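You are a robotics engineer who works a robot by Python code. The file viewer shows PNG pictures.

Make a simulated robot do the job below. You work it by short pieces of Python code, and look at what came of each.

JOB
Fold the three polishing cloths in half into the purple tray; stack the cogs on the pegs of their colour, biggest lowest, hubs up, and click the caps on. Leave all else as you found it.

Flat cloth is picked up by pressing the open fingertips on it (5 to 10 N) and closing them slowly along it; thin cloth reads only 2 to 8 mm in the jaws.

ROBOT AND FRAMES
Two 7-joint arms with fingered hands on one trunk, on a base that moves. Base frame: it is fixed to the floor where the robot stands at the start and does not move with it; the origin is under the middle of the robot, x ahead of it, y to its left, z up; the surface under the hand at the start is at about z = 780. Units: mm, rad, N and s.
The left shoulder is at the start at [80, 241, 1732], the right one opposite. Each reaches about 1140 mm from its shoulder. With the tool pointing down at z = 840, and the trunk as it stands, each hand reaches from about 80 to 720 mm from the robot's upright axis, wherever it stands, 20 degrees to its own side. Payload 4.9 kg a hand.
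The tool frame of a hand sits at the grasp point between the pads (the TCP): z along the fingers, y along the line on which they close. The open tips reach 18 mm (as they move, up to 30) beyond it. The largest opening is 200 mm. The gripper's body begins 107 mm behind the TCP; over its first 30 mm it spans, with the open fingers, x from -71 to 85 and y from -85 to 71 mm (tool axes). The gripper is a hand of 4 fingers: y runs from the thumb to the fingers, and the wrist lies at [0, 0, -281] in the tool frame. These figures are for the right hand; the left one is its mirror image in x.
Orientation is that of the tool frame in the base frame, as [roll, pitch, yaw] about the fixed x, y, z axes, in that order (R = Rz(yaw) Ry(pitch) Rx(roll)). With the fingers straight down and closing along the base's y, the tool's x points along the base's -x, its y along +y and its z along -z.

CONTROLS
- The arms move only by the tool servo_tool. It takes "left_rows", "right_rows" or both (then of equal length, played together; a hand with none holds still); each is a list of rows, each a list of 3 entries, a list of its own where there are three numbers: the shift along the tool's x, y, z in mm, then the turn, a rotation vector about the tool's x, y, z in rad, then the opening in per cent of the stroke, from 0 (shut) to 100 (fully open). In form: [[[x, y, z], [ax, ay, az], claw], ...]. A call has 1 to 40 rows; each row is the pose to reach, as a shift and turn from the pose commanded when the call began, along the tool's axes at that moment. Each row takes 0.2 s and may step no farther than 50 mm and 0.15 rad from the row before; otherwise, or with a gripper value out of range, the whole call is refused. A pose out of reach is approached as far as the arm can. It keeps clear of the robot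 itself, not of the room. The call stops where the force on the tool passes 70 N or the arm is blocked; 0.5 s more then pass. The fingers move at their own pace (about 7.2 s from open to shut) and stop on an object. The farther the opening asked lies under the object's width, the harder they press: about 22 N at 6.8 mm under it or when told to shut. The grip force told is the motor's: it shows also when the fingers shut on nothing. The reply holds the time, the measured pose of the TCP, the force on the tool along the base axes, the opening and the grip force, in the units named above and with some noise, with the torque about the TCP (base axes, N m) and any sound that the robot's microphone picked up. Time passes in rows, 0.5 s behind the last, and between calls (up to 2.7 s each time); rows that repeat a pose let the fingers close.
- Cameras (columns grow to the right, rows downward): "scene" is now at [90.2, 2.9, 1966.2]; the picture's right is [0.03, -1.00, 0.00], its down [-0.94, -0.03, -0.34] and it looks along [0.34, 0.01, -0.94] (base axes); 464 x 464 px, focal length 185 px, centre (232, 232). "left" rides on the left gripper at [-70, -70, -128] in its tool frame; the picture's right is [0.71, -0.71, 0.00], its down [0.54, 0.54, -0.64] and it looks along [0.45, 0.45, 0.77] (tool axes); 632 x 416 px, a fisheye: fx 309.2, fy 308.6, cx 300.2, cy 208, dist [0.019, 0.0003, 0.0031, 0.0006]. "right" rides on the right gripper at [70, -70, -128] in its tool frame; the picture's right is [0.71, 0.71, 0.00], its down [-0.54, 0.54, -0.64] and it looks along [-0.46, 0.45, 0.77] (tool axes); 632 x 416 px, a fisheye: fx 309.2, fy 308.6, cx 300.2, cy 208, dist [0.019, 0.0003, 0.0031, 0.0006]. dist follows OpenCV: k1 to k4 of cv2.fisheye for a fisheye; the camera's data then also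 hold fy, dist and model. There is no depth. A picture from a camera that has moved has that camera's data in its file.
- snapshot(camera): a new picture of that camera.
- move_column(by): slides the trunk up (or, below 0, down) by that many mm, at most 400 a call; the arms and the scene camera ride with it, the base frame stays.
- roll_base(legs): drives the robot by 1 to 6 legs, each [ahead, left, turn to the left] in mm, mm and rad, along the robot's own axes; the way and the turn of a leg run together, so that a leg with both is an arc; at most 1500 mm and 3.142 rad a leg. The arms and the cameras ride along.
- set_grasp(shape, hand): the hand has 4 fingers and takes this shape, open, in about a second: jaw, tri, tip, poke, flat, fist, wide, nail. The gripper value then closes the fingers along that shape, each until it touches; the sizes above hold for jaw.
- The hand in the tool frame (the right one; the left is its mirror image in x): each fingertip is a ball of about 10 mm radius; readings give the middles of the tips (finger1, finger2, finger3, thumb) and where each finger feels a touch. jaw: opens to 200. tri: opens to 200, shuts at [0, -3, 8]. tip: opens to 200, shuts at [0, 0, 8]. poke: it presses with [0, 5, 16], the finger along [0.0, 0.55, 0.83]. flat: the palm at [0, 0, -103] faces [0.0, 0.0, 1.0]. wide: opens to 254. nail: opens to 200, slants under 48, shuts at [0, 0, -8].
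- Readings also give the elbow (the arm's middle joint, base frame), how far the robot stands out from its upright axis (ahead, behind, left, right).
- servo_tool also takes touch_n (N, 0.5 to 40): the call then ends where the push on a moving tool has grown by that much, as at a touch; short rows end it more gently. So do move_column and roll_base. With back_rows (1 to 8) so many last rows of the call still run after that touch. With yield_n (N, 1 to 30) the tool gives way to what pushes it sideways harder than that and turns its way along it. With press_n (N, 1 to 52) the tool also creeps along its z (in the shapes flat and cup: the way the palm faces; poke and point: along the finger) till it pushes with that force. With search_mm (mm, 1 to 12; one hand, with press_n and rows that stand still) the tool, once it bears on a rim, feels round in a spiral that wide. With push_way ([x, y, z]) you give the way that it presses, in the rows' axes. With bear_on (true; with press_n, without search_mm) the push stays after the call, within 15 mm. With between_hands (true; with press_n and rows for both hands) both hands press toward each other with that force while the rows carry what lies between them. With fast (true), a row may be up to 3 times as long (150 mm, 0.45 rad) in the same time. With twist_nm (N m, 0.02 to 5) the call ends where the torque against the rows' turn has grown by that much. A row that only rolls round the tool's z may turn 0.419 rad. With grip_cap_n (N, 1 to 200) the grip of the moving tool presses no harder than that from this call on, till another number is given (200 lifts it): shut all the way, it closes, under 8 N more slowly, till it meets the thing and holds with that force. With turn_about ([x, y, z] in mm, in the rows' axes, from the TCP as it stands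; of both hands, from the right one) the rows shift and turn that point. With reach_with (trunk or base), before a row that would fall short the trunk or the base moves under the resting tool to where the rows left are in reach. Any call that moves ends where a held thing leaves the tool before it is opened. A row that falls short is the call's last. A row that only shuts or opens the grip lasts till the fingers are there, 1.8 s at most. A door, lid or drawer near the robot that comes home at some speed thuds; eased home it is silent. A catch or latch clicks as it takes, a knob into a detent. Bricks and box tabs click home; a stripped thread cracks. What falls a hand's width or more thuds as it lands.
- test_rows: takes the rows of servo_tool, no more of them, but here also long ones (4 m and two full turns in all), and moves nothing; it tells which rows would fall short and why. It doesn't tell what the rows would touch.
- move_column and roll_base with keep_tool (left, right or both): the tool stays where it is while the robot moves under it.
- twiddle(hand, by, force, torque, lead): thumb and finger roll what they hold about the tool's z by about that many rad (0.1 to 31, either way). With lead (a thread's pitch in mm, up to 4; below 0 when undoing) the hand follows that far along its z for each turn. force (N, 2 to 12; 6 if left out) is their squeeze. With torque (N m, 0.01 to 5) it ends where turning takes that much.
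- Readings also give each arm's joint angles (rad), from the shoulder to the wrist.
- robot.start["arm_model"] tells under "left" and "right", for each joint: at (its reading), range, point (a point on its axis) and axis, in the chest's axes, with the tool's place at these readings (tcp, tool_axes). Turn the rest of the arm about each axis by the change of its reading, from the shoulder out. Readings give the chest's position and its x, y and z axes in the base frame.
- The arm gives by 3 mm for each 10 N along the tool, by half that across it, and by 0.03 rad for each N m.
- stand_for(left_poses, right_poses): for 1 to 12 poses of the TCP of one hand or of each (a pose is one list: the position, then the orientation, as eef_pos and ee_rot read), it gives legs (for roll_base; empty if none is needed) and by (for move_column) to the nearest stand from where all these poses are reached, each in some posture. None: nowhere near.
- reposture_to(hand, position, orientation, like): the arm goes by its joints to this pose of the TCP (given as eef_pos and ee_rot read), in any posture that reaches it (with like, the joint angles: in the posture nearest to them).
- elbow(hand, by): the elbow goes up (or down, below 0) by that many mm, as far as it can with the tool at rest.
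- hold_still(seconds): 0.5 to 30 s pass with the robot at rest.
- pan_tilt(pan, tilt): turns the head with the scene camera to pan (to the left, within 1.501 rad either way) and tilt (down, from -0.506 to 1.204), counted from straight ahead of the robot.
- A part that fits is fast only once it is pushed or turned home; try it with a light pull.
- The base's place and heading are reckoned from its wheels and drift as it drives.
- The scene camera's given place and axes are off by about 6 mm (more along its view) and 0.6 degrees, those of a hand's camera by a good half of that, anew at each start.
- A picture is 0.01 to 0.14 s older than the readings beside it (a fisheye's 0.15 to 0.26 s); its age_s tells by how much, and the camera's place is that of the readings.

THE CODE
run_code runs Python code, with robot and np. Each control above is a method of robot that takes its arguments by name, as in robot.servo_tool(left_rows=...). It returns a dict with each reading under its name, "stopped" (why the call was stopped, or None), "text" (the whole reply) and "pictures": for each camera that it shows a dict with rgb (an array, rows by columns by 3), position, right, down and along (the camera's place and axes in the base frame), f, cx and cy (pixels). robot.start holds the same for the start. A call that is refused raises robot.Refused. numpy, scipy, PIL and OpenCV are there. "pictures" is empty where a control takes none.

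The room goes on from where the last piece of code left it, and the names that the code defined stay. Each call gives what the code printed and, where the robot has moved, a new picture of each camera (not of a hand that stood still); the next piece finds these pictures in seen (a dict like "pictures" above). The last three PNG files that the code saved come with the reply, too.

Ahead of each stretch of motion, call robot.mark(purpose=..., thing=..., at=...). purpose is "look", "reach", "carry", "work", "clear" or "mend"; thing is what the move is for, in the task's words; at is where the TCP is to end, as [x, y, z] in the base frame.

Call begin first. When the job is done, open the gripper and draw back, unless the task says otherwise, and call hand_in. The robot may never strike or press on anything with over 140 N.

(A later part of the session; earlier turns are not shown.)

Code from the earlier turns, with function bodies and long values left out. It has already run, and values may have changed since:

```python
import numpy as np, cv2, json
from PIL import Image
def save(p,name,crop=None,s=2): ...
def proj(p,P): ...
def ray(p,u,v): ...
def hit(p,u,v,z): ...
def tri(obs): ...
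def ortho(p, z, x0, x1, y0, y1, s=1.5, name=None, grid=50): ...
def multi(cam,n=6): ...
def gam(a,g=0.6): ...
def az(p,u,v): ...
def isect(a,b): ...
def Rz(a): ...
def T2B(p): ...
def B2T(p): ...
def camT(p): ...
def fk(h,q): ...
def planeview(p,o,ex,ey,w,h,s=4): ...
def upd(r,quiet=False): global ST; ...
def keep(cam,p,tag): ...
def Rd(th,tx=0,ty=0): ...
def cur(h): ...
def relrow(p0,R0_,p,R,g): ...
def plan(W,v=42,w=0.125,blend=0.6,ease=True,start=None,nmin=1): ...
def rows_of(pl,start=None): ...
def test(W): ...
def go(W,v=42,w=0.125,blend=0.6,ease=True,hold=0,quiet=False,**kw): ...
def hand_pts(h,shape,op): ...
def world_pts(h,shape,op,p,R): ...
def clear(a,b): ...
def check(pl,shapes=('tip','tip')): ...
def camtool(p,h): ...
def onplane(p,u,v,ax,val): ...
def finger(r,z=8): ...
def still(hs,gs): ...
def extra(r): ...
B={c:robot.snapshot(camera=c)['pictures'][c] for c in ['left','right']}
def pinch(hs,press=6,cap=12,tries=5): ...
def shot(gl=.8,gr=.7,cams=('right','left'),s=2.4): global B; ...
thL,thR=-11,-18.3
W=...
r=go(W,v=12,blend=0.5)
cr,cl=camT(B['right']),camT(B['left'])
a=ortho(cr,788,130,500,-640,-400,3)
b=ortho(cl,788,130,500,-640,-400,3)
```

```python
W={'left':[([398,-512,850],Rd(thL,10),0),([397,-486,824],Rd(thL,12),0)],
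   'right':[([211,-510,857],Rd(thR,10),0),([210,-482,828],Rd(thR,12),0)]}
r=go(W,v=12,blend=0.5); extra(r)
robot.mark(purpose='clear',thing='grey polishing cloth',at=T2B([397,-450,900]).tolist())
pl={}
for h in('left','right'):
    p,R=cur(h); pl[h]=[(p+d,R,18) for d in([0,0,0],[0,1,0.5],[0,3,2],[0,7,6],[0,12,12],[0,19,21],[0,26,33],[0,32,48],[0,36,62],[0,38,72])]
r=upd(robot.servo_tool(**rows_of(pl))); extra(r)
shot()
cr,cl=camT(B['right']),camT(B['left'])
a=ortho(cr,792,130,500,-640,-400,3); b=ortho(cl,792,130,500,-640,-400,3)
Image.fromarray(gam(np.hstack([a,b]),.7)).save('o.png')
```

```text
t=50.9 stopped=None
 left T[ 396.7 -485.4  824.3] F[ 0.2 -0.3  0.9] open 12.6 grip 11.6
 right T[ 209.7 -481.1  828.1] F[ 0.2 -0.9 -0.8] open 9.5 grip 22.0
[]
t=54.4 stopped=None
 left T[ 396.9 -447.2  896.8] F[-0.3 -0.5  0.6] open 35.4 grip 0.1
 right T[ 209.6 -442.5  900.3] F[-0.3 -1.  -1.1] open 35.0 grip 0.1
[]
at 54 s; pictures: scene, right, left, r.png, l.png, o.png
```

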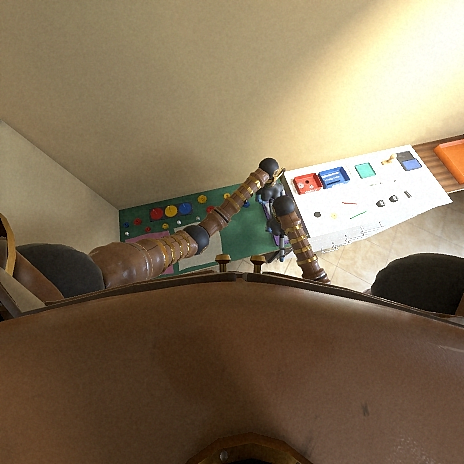

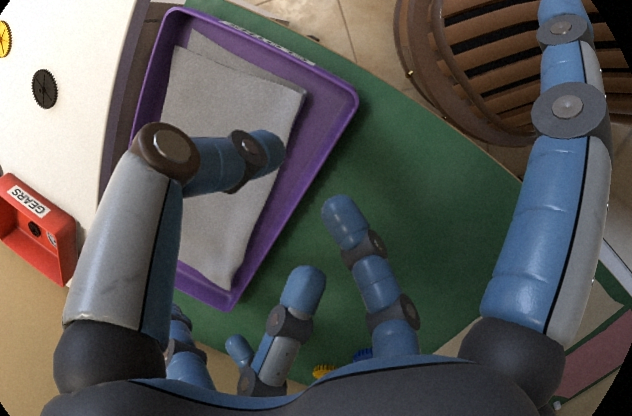

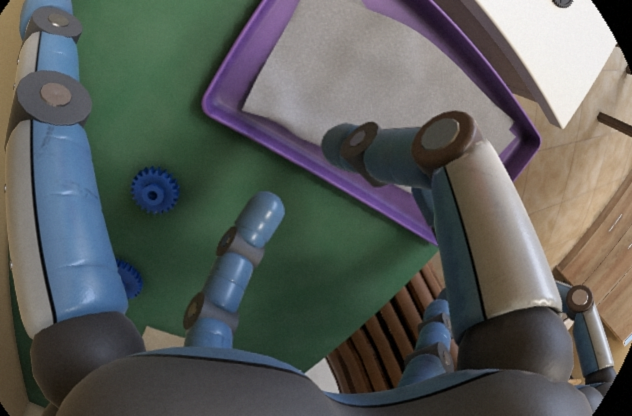

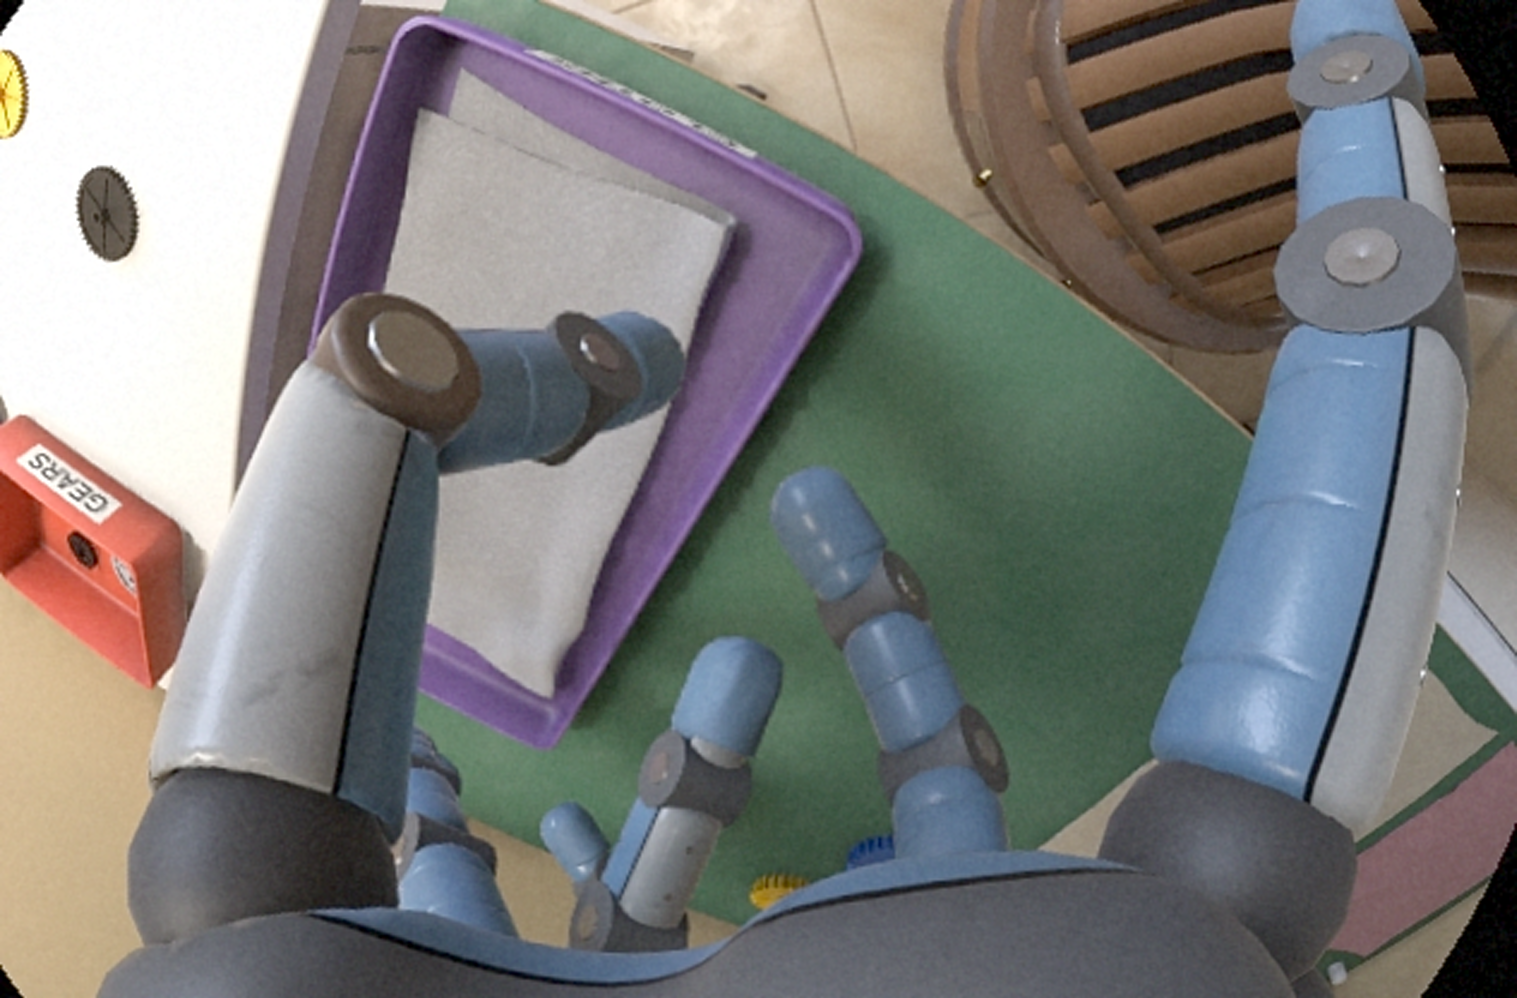

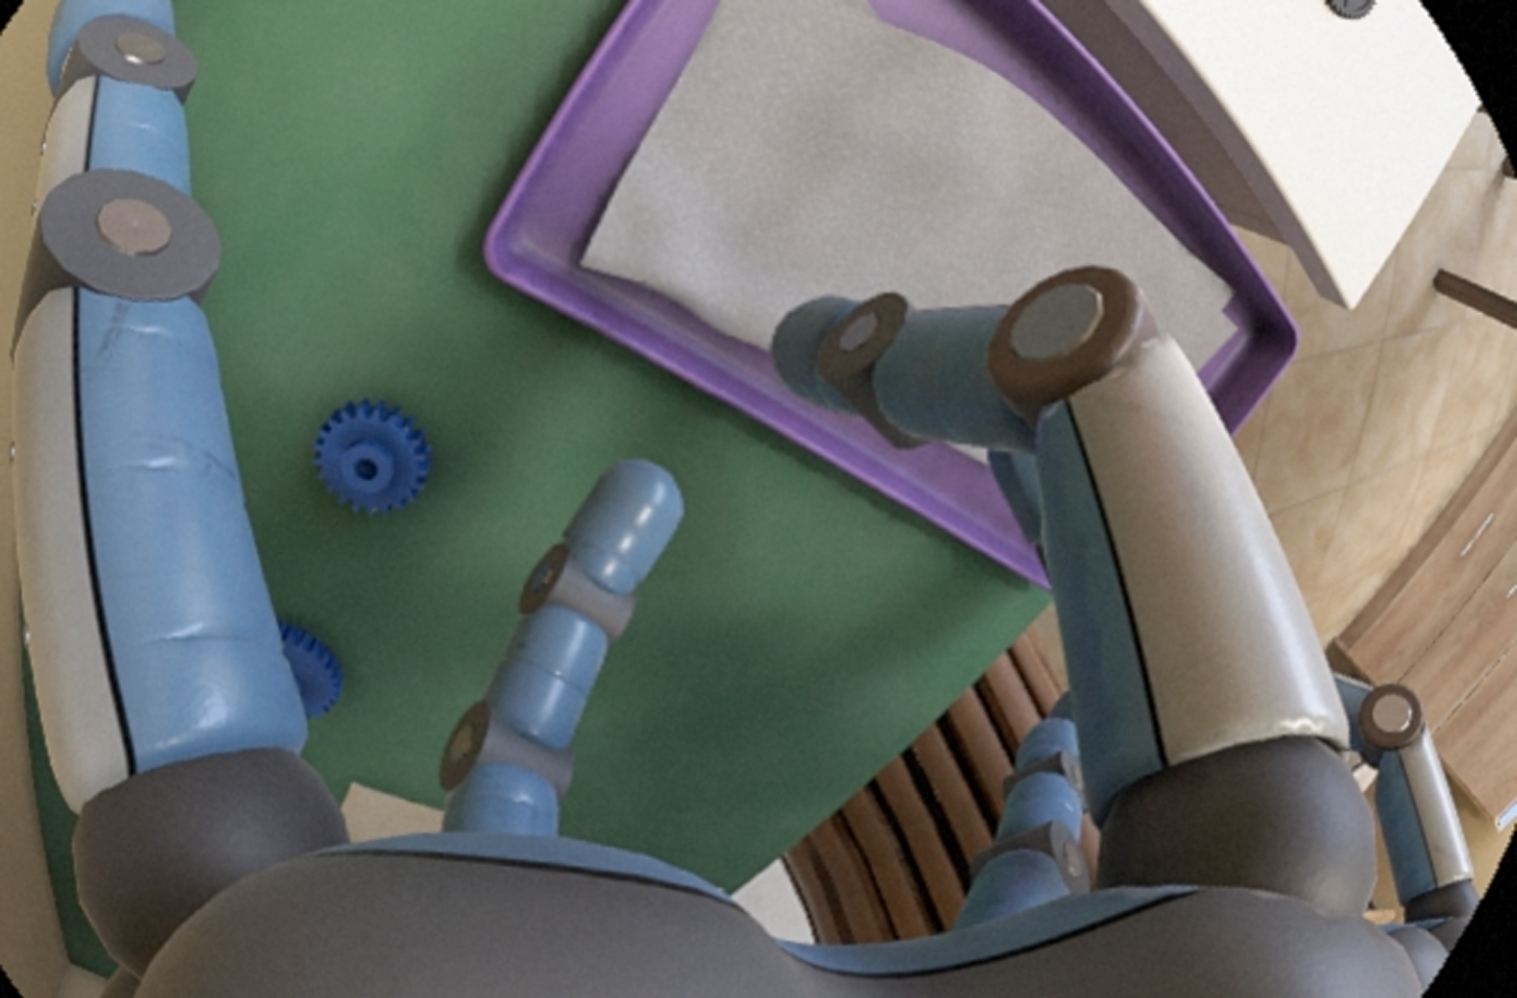

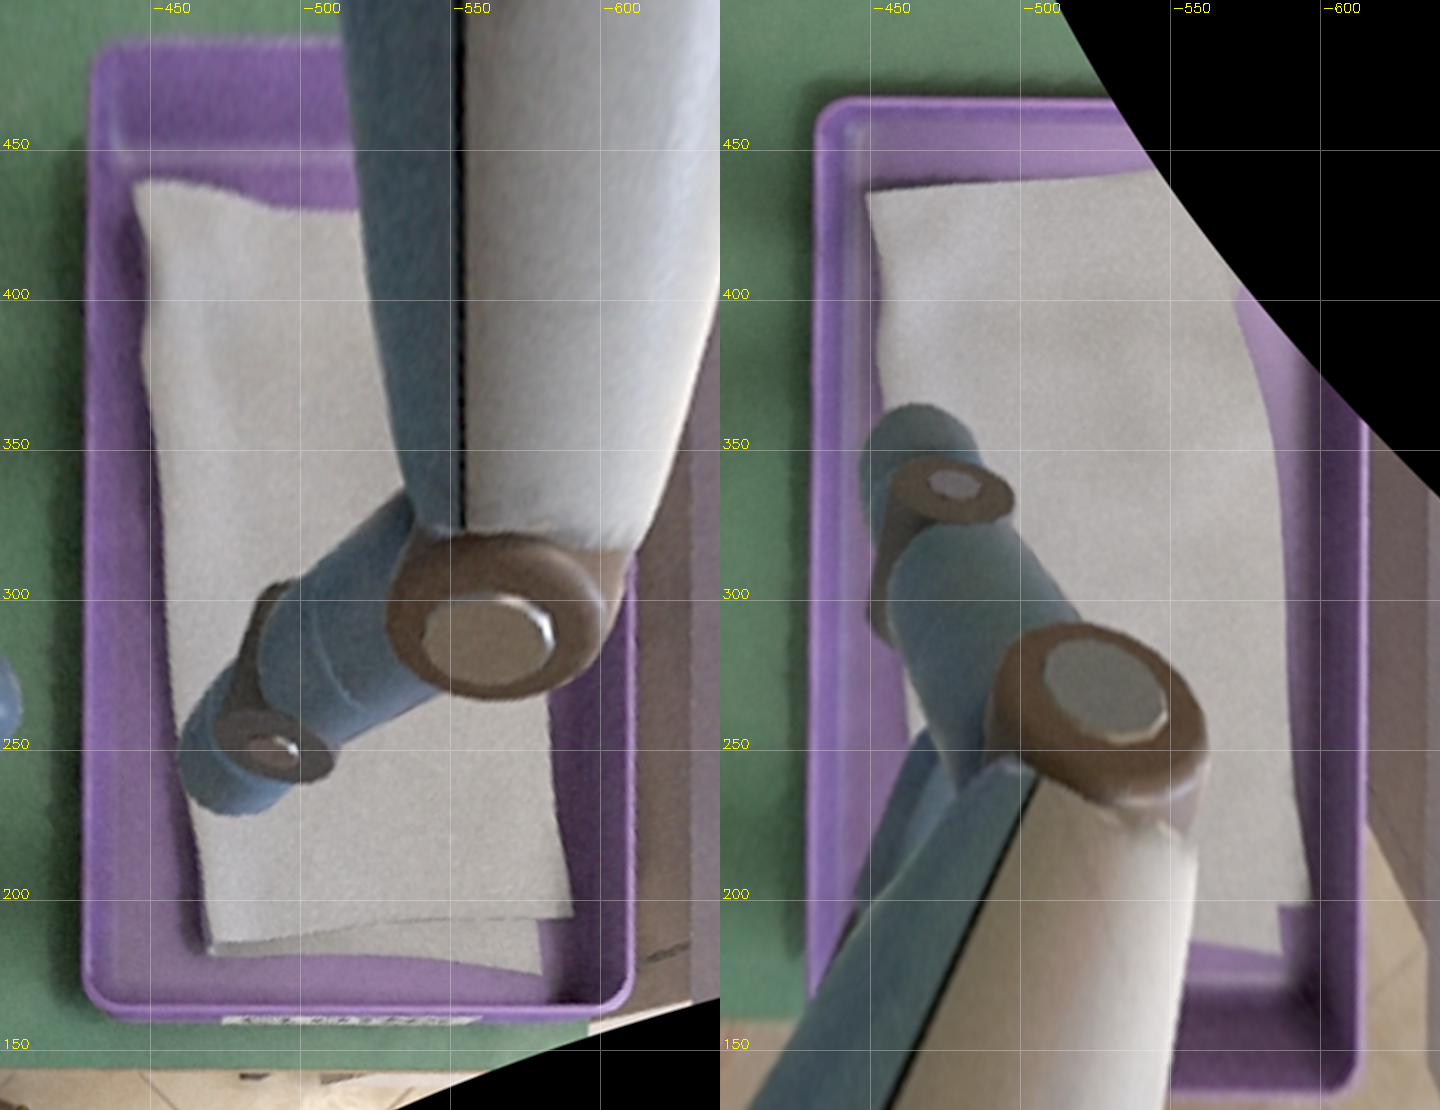

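```python
W={'left':[([400,-300,915],Rd(-13,4),40),([355,-80,912],Rd(-55),40),([297,72,875],Rd(-102),40),([293,79,812],Rd(-102),40)],
   'right':[([218,-420,915],Rd(-15,4),40),([255,-340,912],Rd(25),40),([286,-232,875],Rd(74),40),([292,-113,812],Rd(78),40)]}
pl=plan(W,v=34,blend=0.8); o=check(pl); print(o[:,0].round())
r=robot.test_rows(**rows_of(pl)); print(r['text'])
# the later carry
W2={'left':W['left']+[([293,79,930],Rd(-102),40),([380,-150,970],Rd(-150),40),([405,-400,970],Rd(-185),40),([405,-585,940],Rd(-192),40),([405,-486,830],Rd(-192,-12),40)],
    'right':W['right']+[([292,-113,930],Rd(78),40),([250,-290,970],Rd(30),40),([215,-425,970],Rd(-5),40),([213,-585,940],Rd(-12),40),([213,-486,830],Rd(-12,12),40)]}
def test2(W):
    # long rows: rotation vectors beyond pi are split by intermediate waypoints
    r=robot.test_rows(**rows_of(W)); print(r['text'].split('\n')[0] if 'every row' in r['text'] else r['text'])
test2(W2)
```

```text
rows 24 min hands/far wall/left wall/table [  6.  77. 187.  11.] [ 1  3 23 23]
[ 9.  6. 14. 33. 55. 66. 73. 84. 90. 89. 86. 69. 47. 28. 14. 11. 19. 29.
 37. 34. 28. 21. 16. 14.]
every row is in reach
left fingertips at the last pose, as now bent (base frame): [[271.0, 15.0, 821.0], [288.0, 161.0, 801.0], [250.0, 304.0, 822.0], [233.0, 157.0, 801.0]]
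right fingertips at the last pose, as now bent (base frame): [[323.0, -172.0, 824.0], [283.0, -29.0, 804.0], [300.0, 119.0, 825.0], [338.0, -24.0, 804.0]]
left hand would fall short: row 8, 9 (row 8: joint 7 at its end (1 is at the shoulder); short by 54.0 mm and 1.78 rad; another posture of the arm reaches the last pose; with reach_with the robot looks for a place from which the rows are in reach)
left fingertips at the last pose, as now bent (base frame): [[381.0, -361.0, 840.0], [527.0, -382.0, 828.0], [670.0, -340.0, 843.0], [523.0, -327.0, 816.0]]
right fingertips at the last pose, as now bent (base frame): [[195.0, -415.0, 842.0], [339.0, -381.0, 816.0], [486.0, -393.0, 842.0], [343.0, -435.0, 827.0]]
at 54 s; pictures: scene
```

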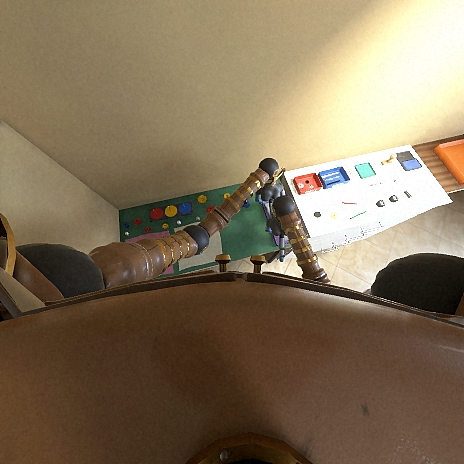

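```python
W={'left':[([400,-300,915],Rd(-13,4),30),([355,-80,912],Rd(-58),40),([297,72,875],Rd(-102),40),([293,79,812],Rd(-102),40)],
   'right':[([214,-432,915],Rd(-16,4),18),([245,-370,912],Rd(22),40),([284,-255,875],Rd(72),40),([292,-113,812],Rd(78),40)]}
pl=plan(W,v=34,blend=0.8); o=check(pl); print(o[:,0].round())
robot.mark(purpose='reach',thing='beige polishing cloth',at=T2B([293,79,800]).tolist())
r=go(W,v=34,blend=0.8); extra(r)
C={c:multi(c,4) for c in ['scene','left','right']}
for c in('left','right'): keep(c,C[c],'beige0')
a=ortho(camT(C['right']),782,140,480,-180,150,2.3); b=ortho(camT(C['left']),782,140,480,-180,150,2.3)
Image.fromarray(gam(np.hstack([a,b]),.75)).save('o.png')
ortho(camT(C['scene']),790,130,500,-640,-400,3,'s.png');
```

```text
rows 24 min hands/far wall/left wall/table [  9.  77. 187.  11.] [ 1  2 23 23]
[  9.   9.  23.  49.  77.  86.  97. 102. 110. 117. 106.  89.  69.  51.
  41.  39.  43.  48.  46.  39.  30.  23.  16.  14.]
t=60.4 stopped=None
 left T[294.4  79.6 808.8] F[0.5 1.2 0.1] open 79.2 grip 0.1
 right T[ 291.1 -113.2  811.3] F[ 0.1  0.7 -0.4] open 79.6 grip 0.1
[]
at 60 s; pictures: scene, right, left, o.png, s.png
```

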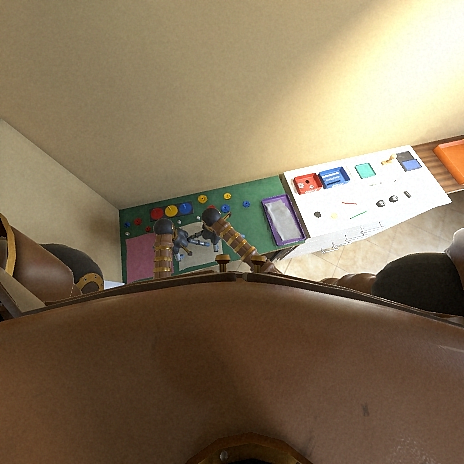

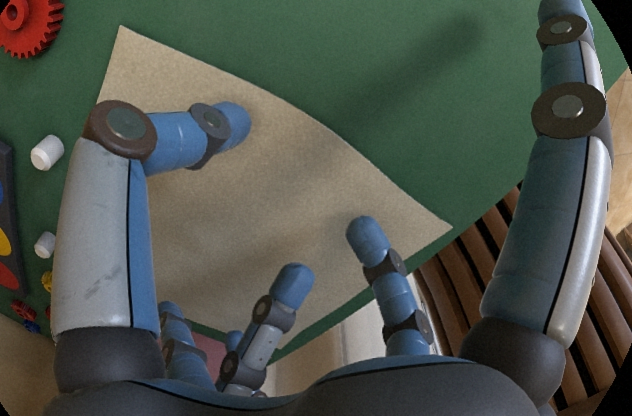

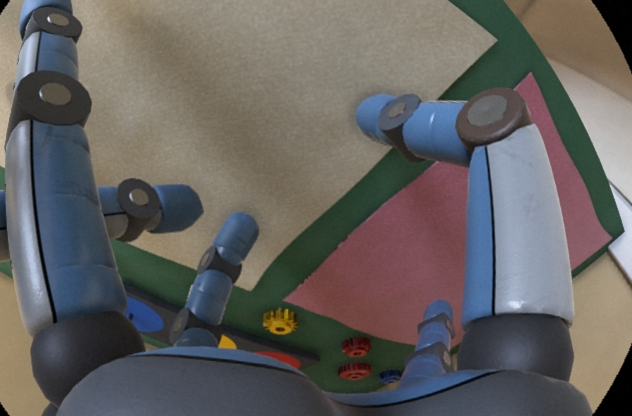

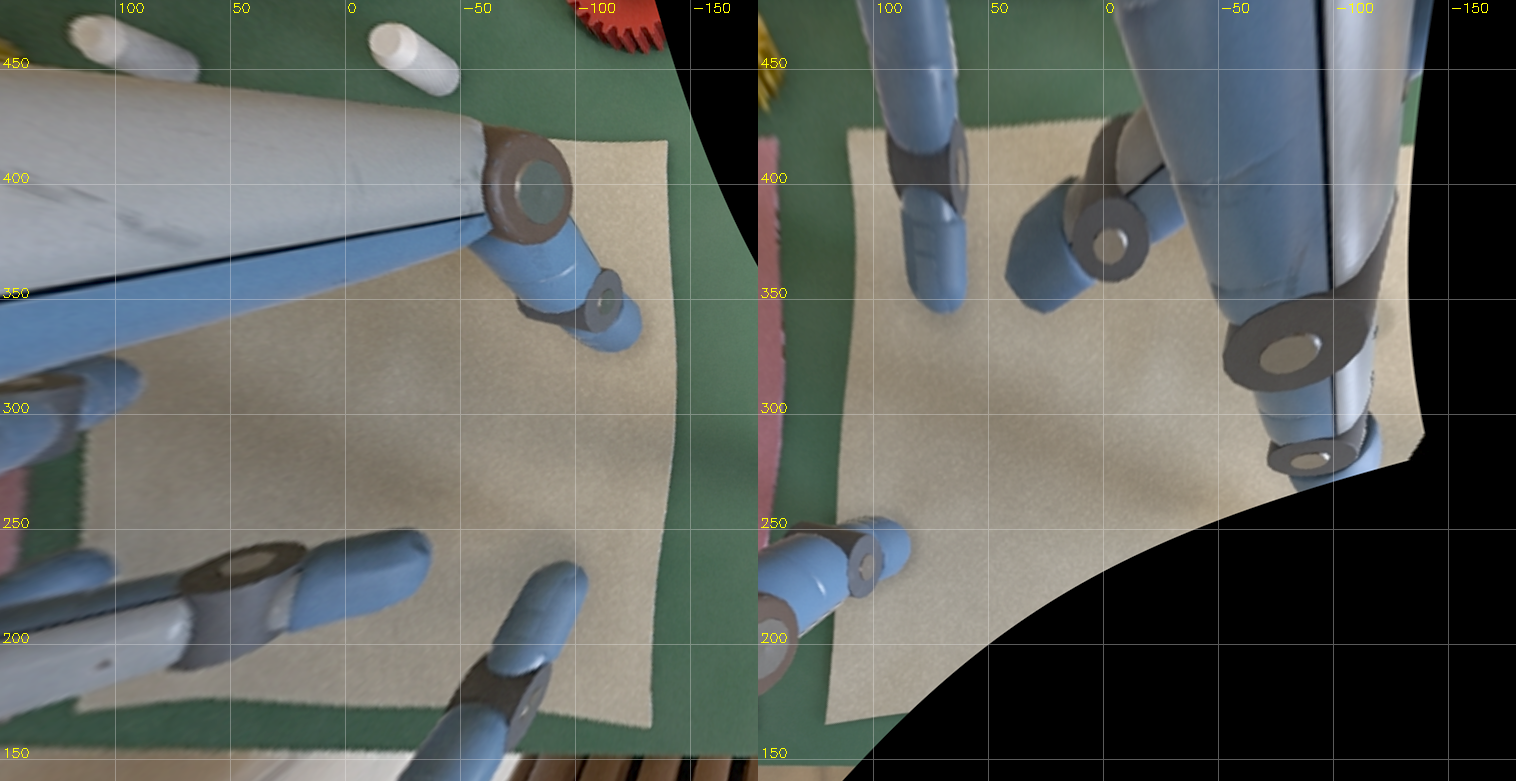

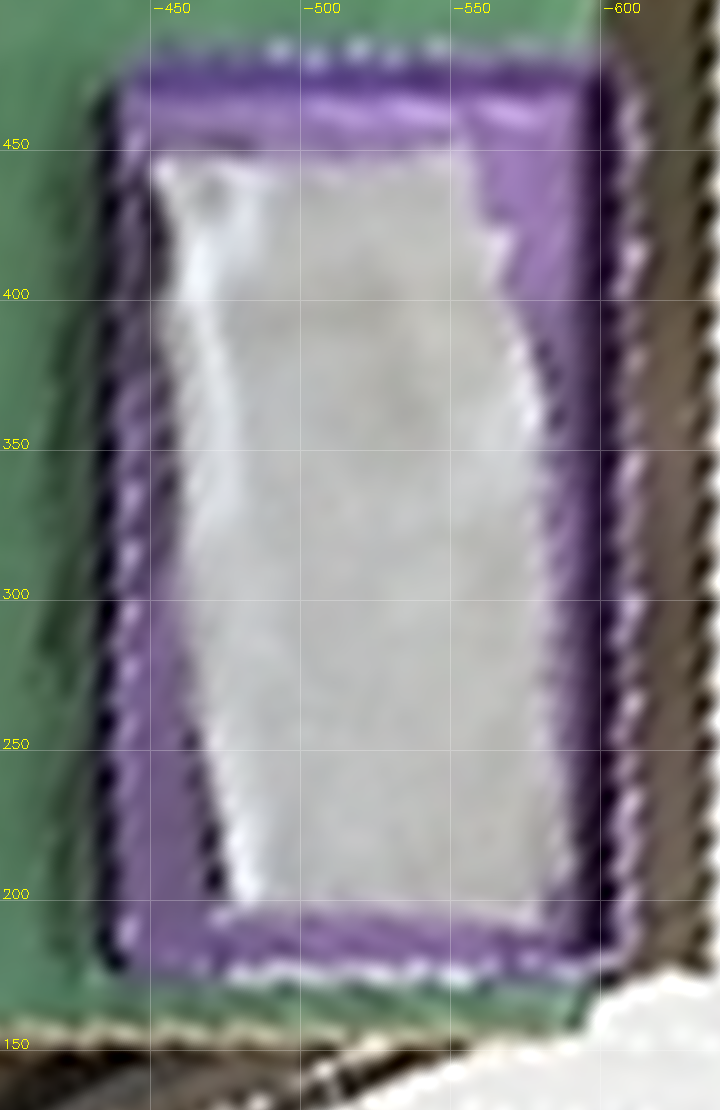

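```python
W={'left':[([293,79,803],Rd(-102),40)],'right':[([293,-113,803],Rd(78),40)]}
r=go(W,v=6,quiet=True)
robot.mark(purpose='work',thing='beige polishing cloth: pinch up its middle line',at=T2B([293,79,799]).tolist())
r=upd(robot.servo_tool(**still(('left','right'),[40]*8),press_n=6.5)); extra(r)
```

```text
t=63.1 stopped=None
 left T[293.4  78.4 799.9] F[-1.1  0.5  6.4] open 80.2 grip 0.0
 right T[ 292.7 -113.3  799.7] F[-0.8 -0.2  5.7] open 81.6 grip 0.1
[]
at 63 s; pictures: scene, right, left
```

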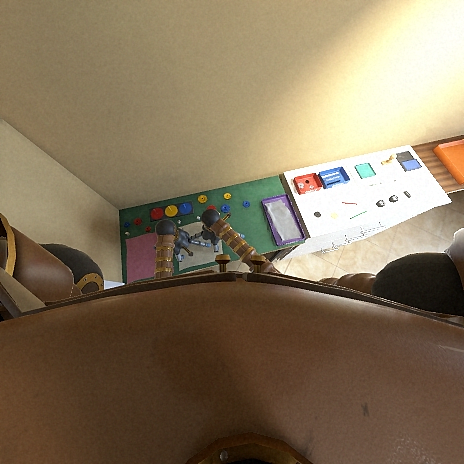

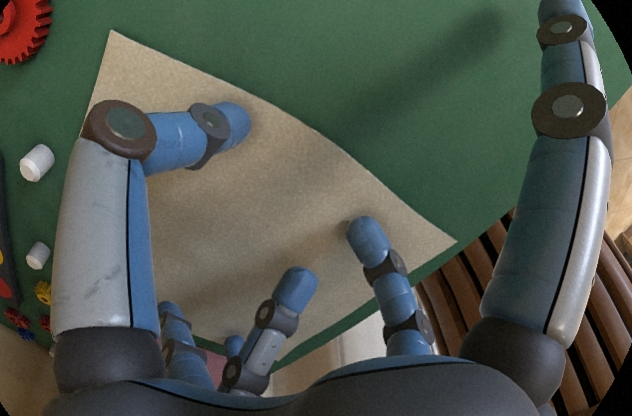

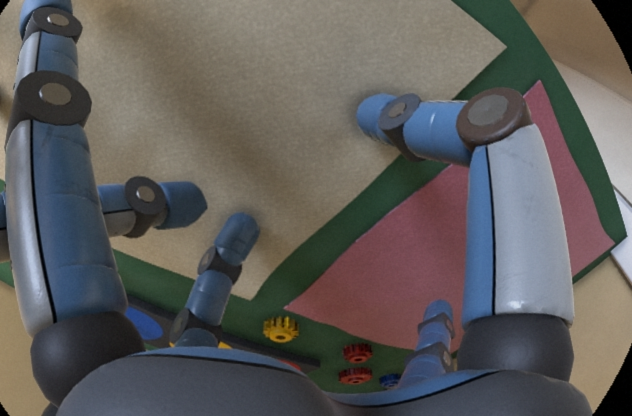

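```python
def pinch(hs,press=6,cap=12,tries=6):
    for i in range(tries):
        r=upd(robot.servo_tool(**still(hs,[0]*3),press_n=press,grip_cap_n=cap))
        if not r['stopped'] and all(r[h+'_gripper_force']>5 for h in hs): break
    for h in hs: print(h,r[h+'_fingertips'])
    extra(r); return r
r=pinch(('left','right'))
shot()
```

```text
t=64.7 stopped=stopped in row 1 (left hand): the held thing left the tool; the commanded pose is now the measured one
 left T[293.2  78.9 800.1] F[-0.1  0.7  3.7] open 50.3 grip 0.1
 right T[ 293.1 -113.5  798.4] F[-0.6  0.1 -0.4] open 55.4 grip 11.7
t=66.1 stopped=None
 left T[293.7  78.5 797.9] F[-0.4  0.3  0.8] open 30.9 grip 0.2
 right T[ 293.6 -113.   799.4] F[-3.1 -0.   3.8] open 25.8 grip 0.0
t=67.5 stopped=None
 left T[291.6  78.8 800.6] F[-4.3  1.3  8.5] open 0.0 grip 4.2
 right T[ 292.7 -113.3  797.9] F[ 0.3 -0.2 -1.1] open 10.9 grip 11.9
t=69.0 stopped=None
 left T[292.6  78.7 799.2] F[-1.4  0.3  7.1] open 0.0 grip 11.7
 right T[ 293.3 -113.3  797. ] F[-0.7 -0.8  8.3] open 10.5 grip 12.3
left [[-116.9, 0.3, 6.5], [0.3, 9.2, 6.2], [115.4, -0.3, 5.6], [0.5, -4.2, 8.2]]
right [[115.2, 0.0, 5.2], [-0.3, 22.0, 5.4], [-116.6, 0.0, 5.9], [-0.3, 1.4, 4.8]]
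[]
at 71 s; pictures: scene, right, left, r.png, l.png
```

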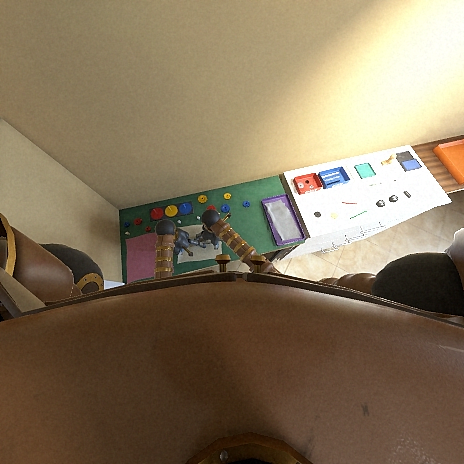

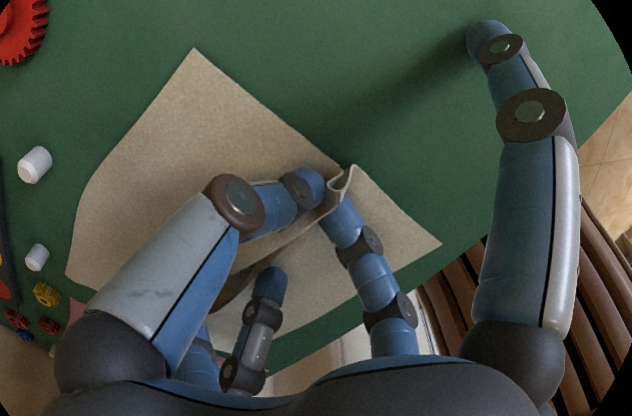

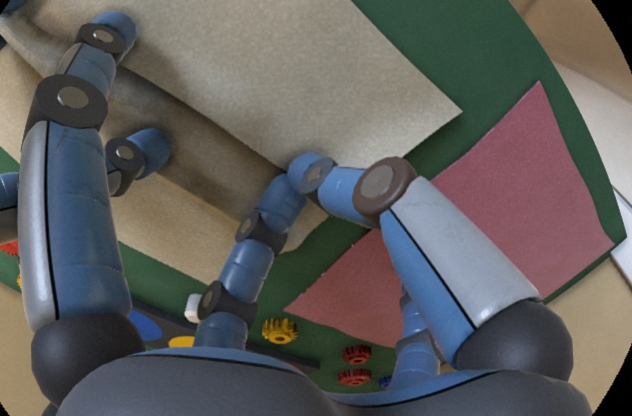

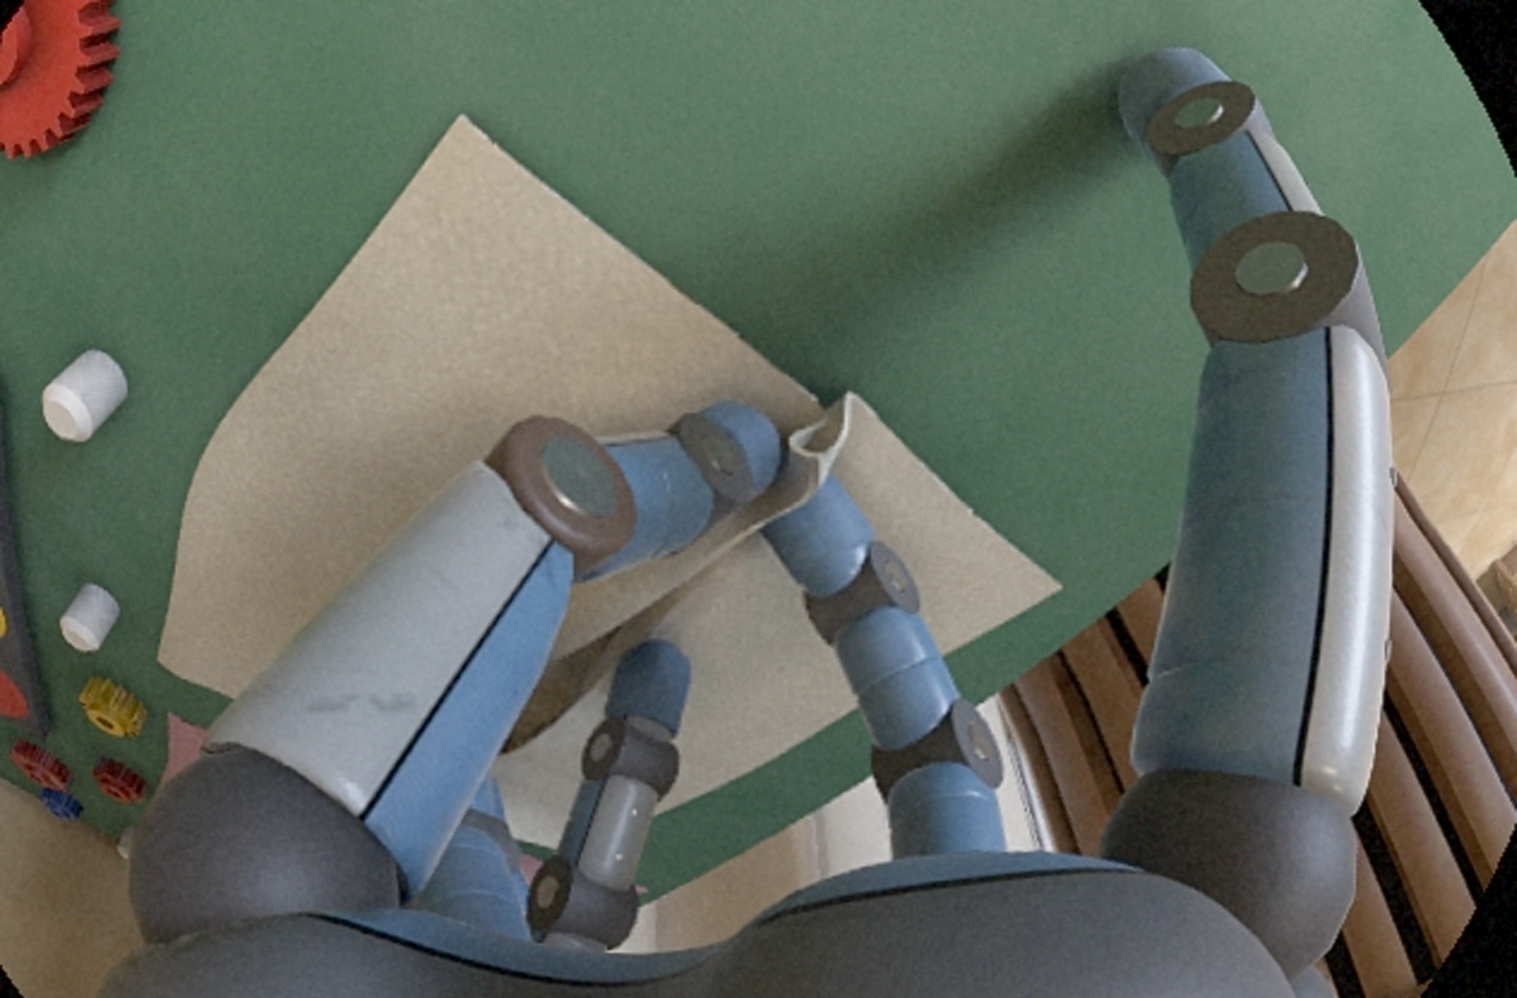

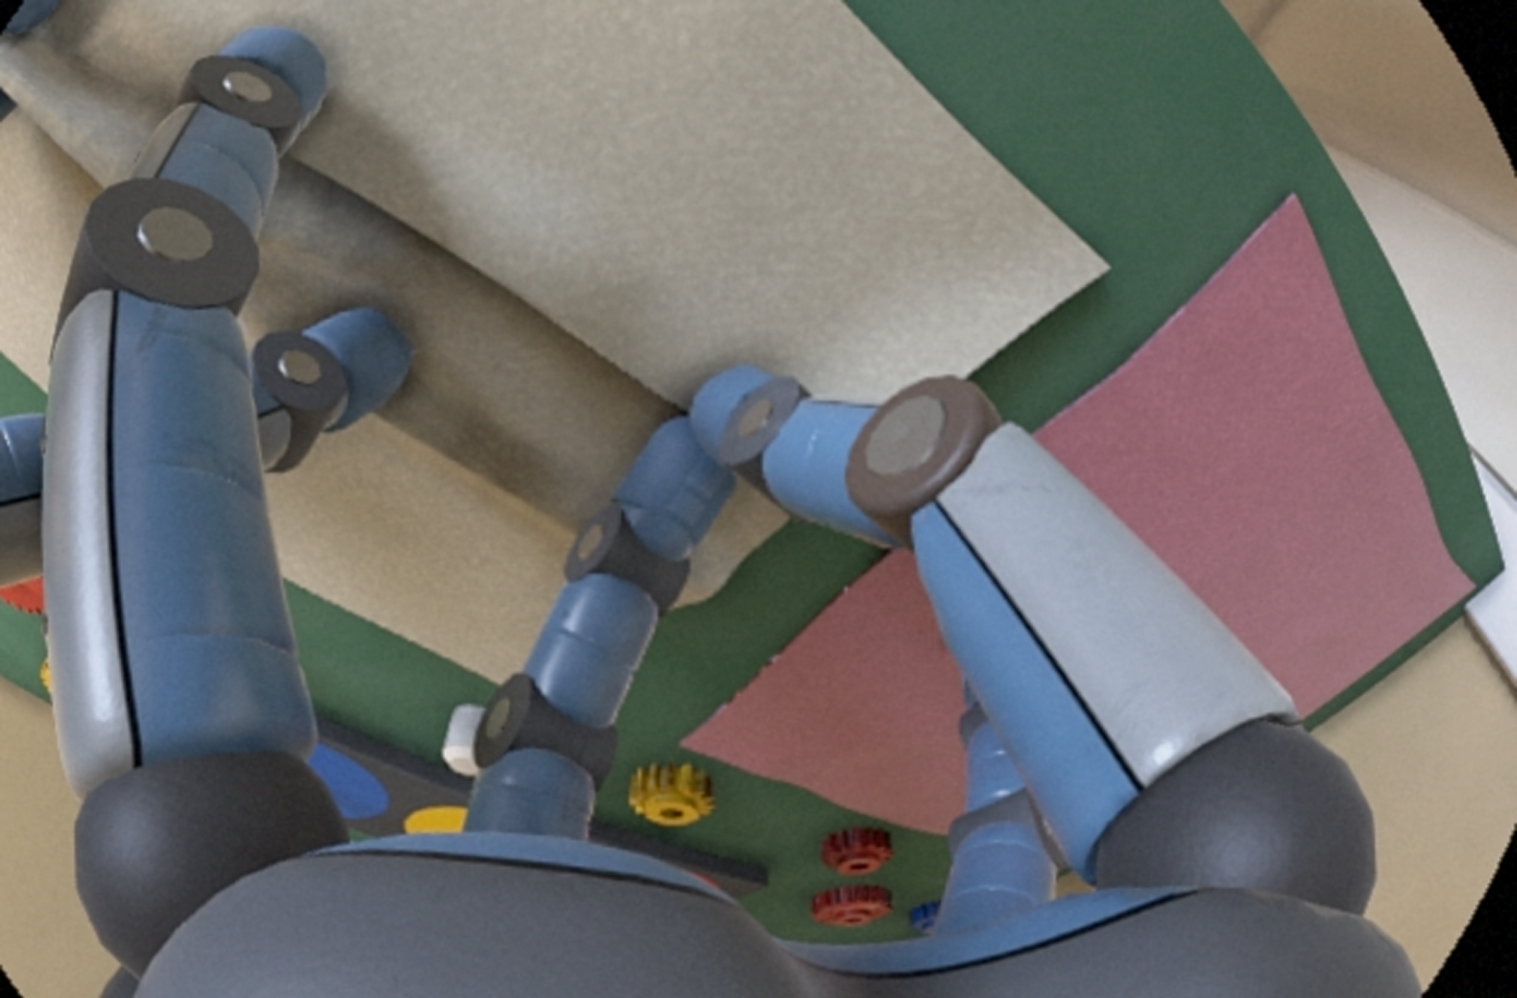

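```python
C={c:multi(c,4) for c in ['left','right']}
a=ortho(camT(C['right']),784,150,440,-170,150,2.5); b=ortho(camT(C['left']),784,150,440,-170,150,2.5)
Image.fromarray(gam(np.hstack([a,b]),.7)).save('o.png')
save(gam(C['left']['rgb'],.7),'l.png',(120,80,440,320),5)
```

```text
at 75 s; pictures: o.png, l.png
```

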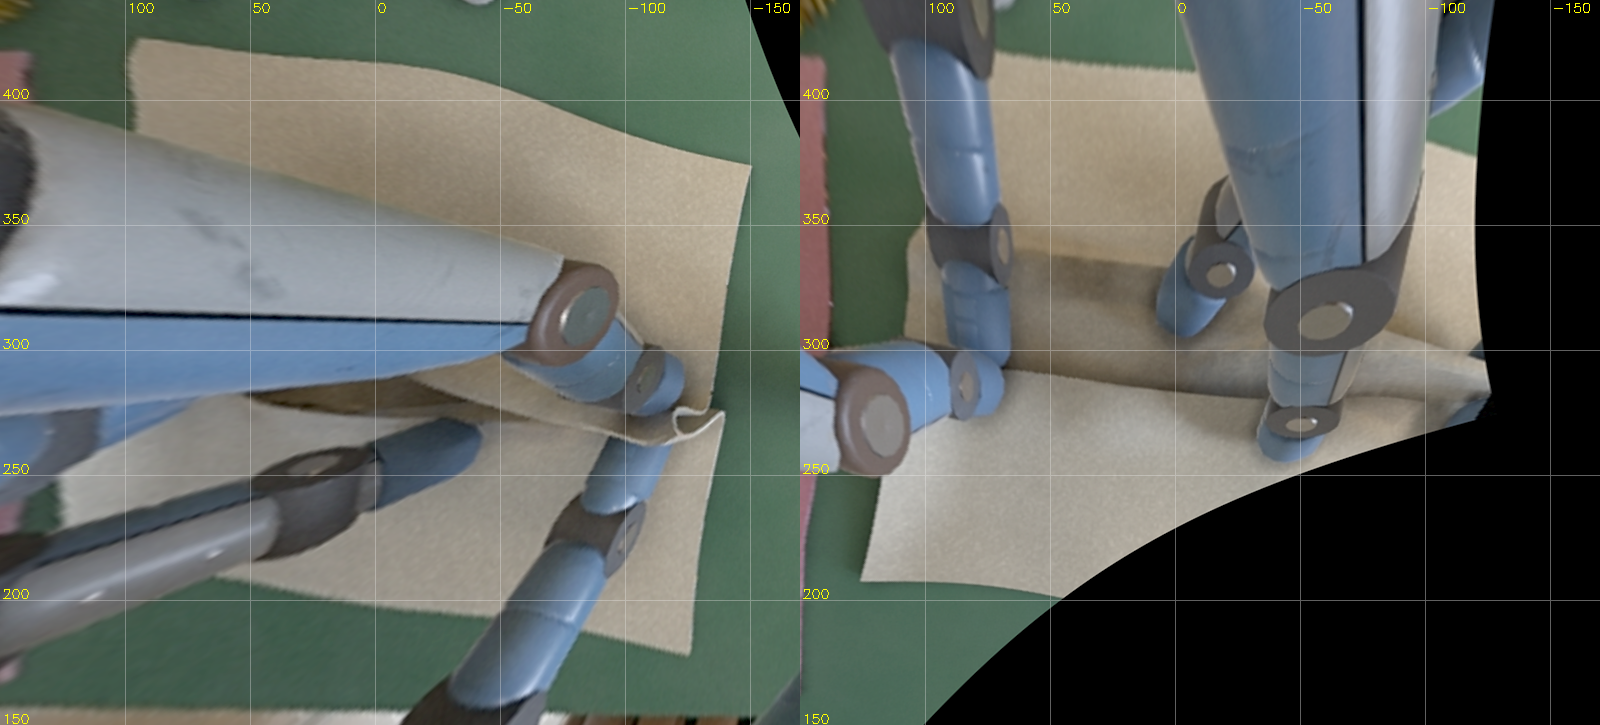

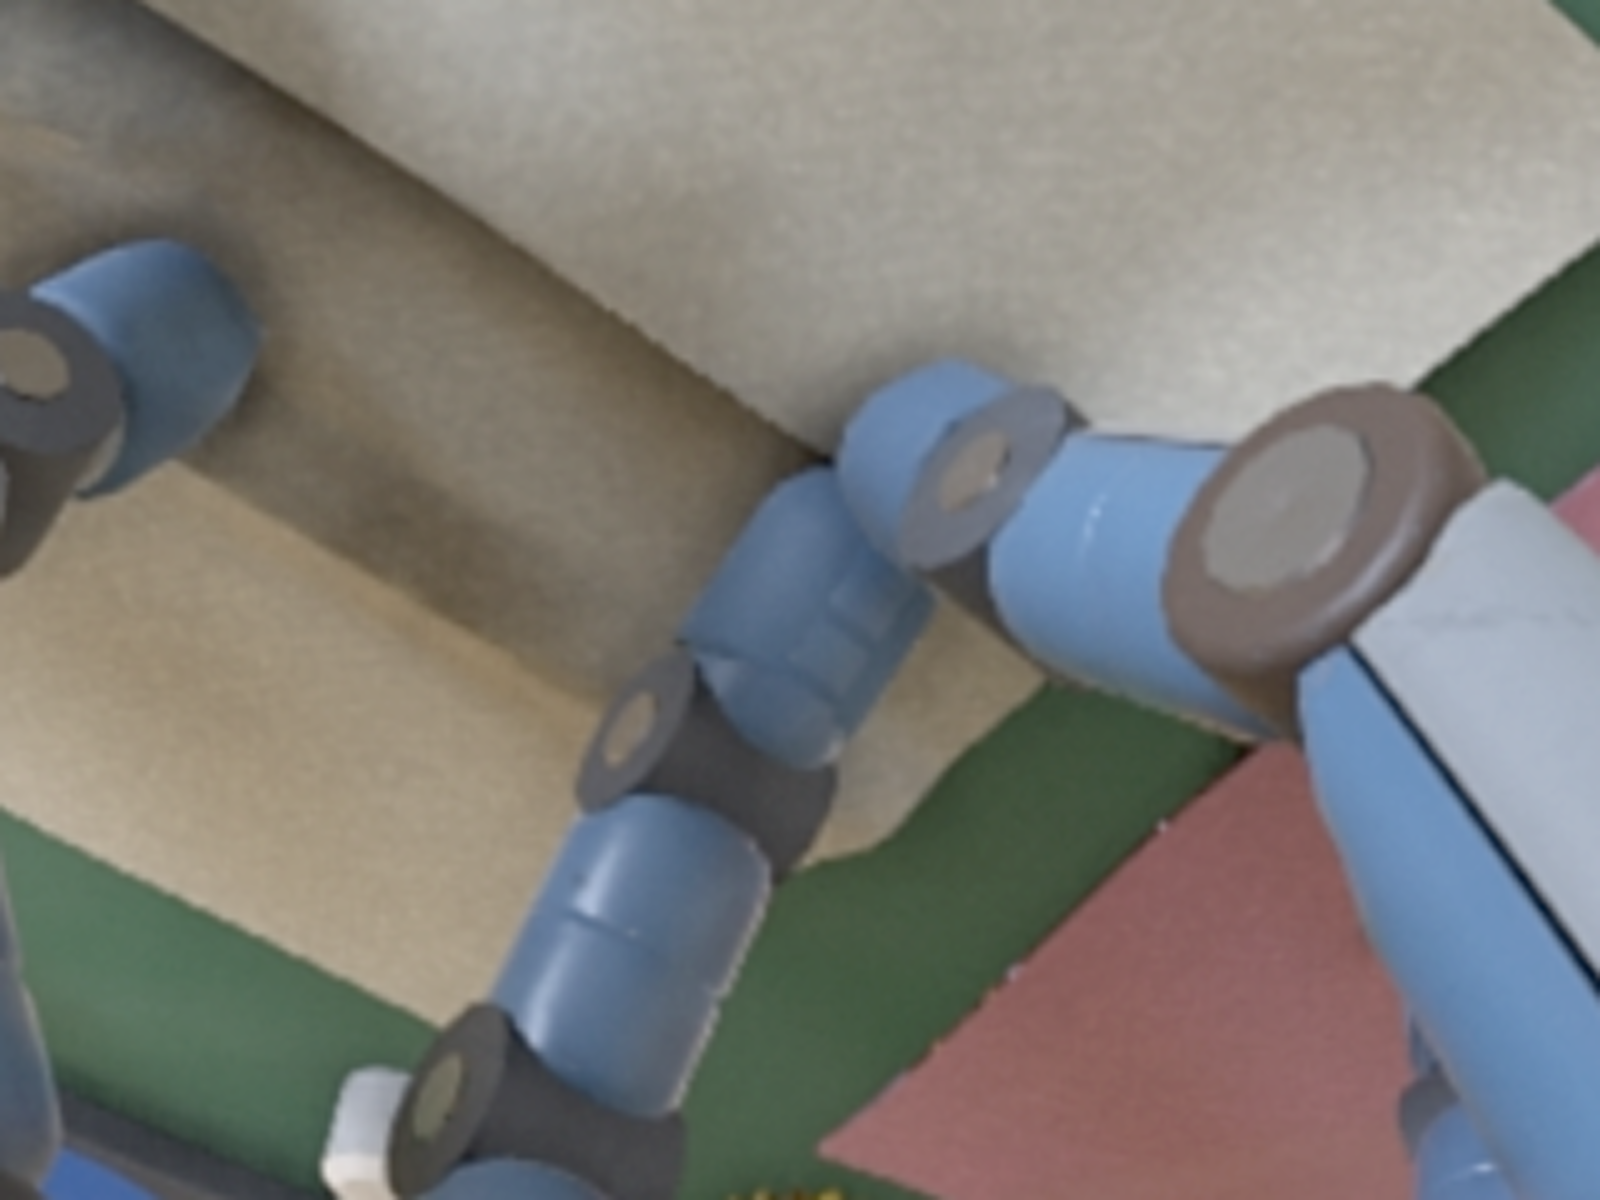

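```python
robot.mark(purpose='mend',thing='beige polishing cloth: pinch anew with the left hand',at=T2B([306,79,800]).tolist())
pL,RL=cur('left'); pR,RR=cur('right')
for th in(-104,-107,-110): print(th,round(clear(world_pts('left','tip',56,[306,79,800],Rd(th)),world_pts('right','tip',10,pR+[0,0,22],RR))))
pl={'left':[],'right':[]}
for i,t in enumerate(np.linspace(0,1,9)[1:]):
    z=[5,11,17,21,23,24,24,24][i]
    pl['left'].append((pL+[13*t,0,z],Rd(-102-6*t),0 if i==0 else 29))
    pl['right'].append((pR+[0,0,z*22/24],RR,0))
r=upd(robot.servo_tool(**rows_of(pl)))
shot()
a=ortho(camT(B['right']),784,150,440,-170,150,2.5); b=ortho(camT(B['left']),784,150,440,-170,150,2.5)
Image.fromarray(gam(np.hstack([a,b]),.7)).save('o.png')
```

```text
-104 4
-107 9
-110 13
t=77.4 stopped=None
 left T[306.   79.6 820.8] F[-0.4  0.2  0.2] open 56.8 grip 0.1
 right T[ 293.5 -113.4  816.2] F[ 0.1  0.3 -3.7] open 10.5 grip 11.3
at 78 s; pictures: scene, right, left, r.png, l.png, o.png
```

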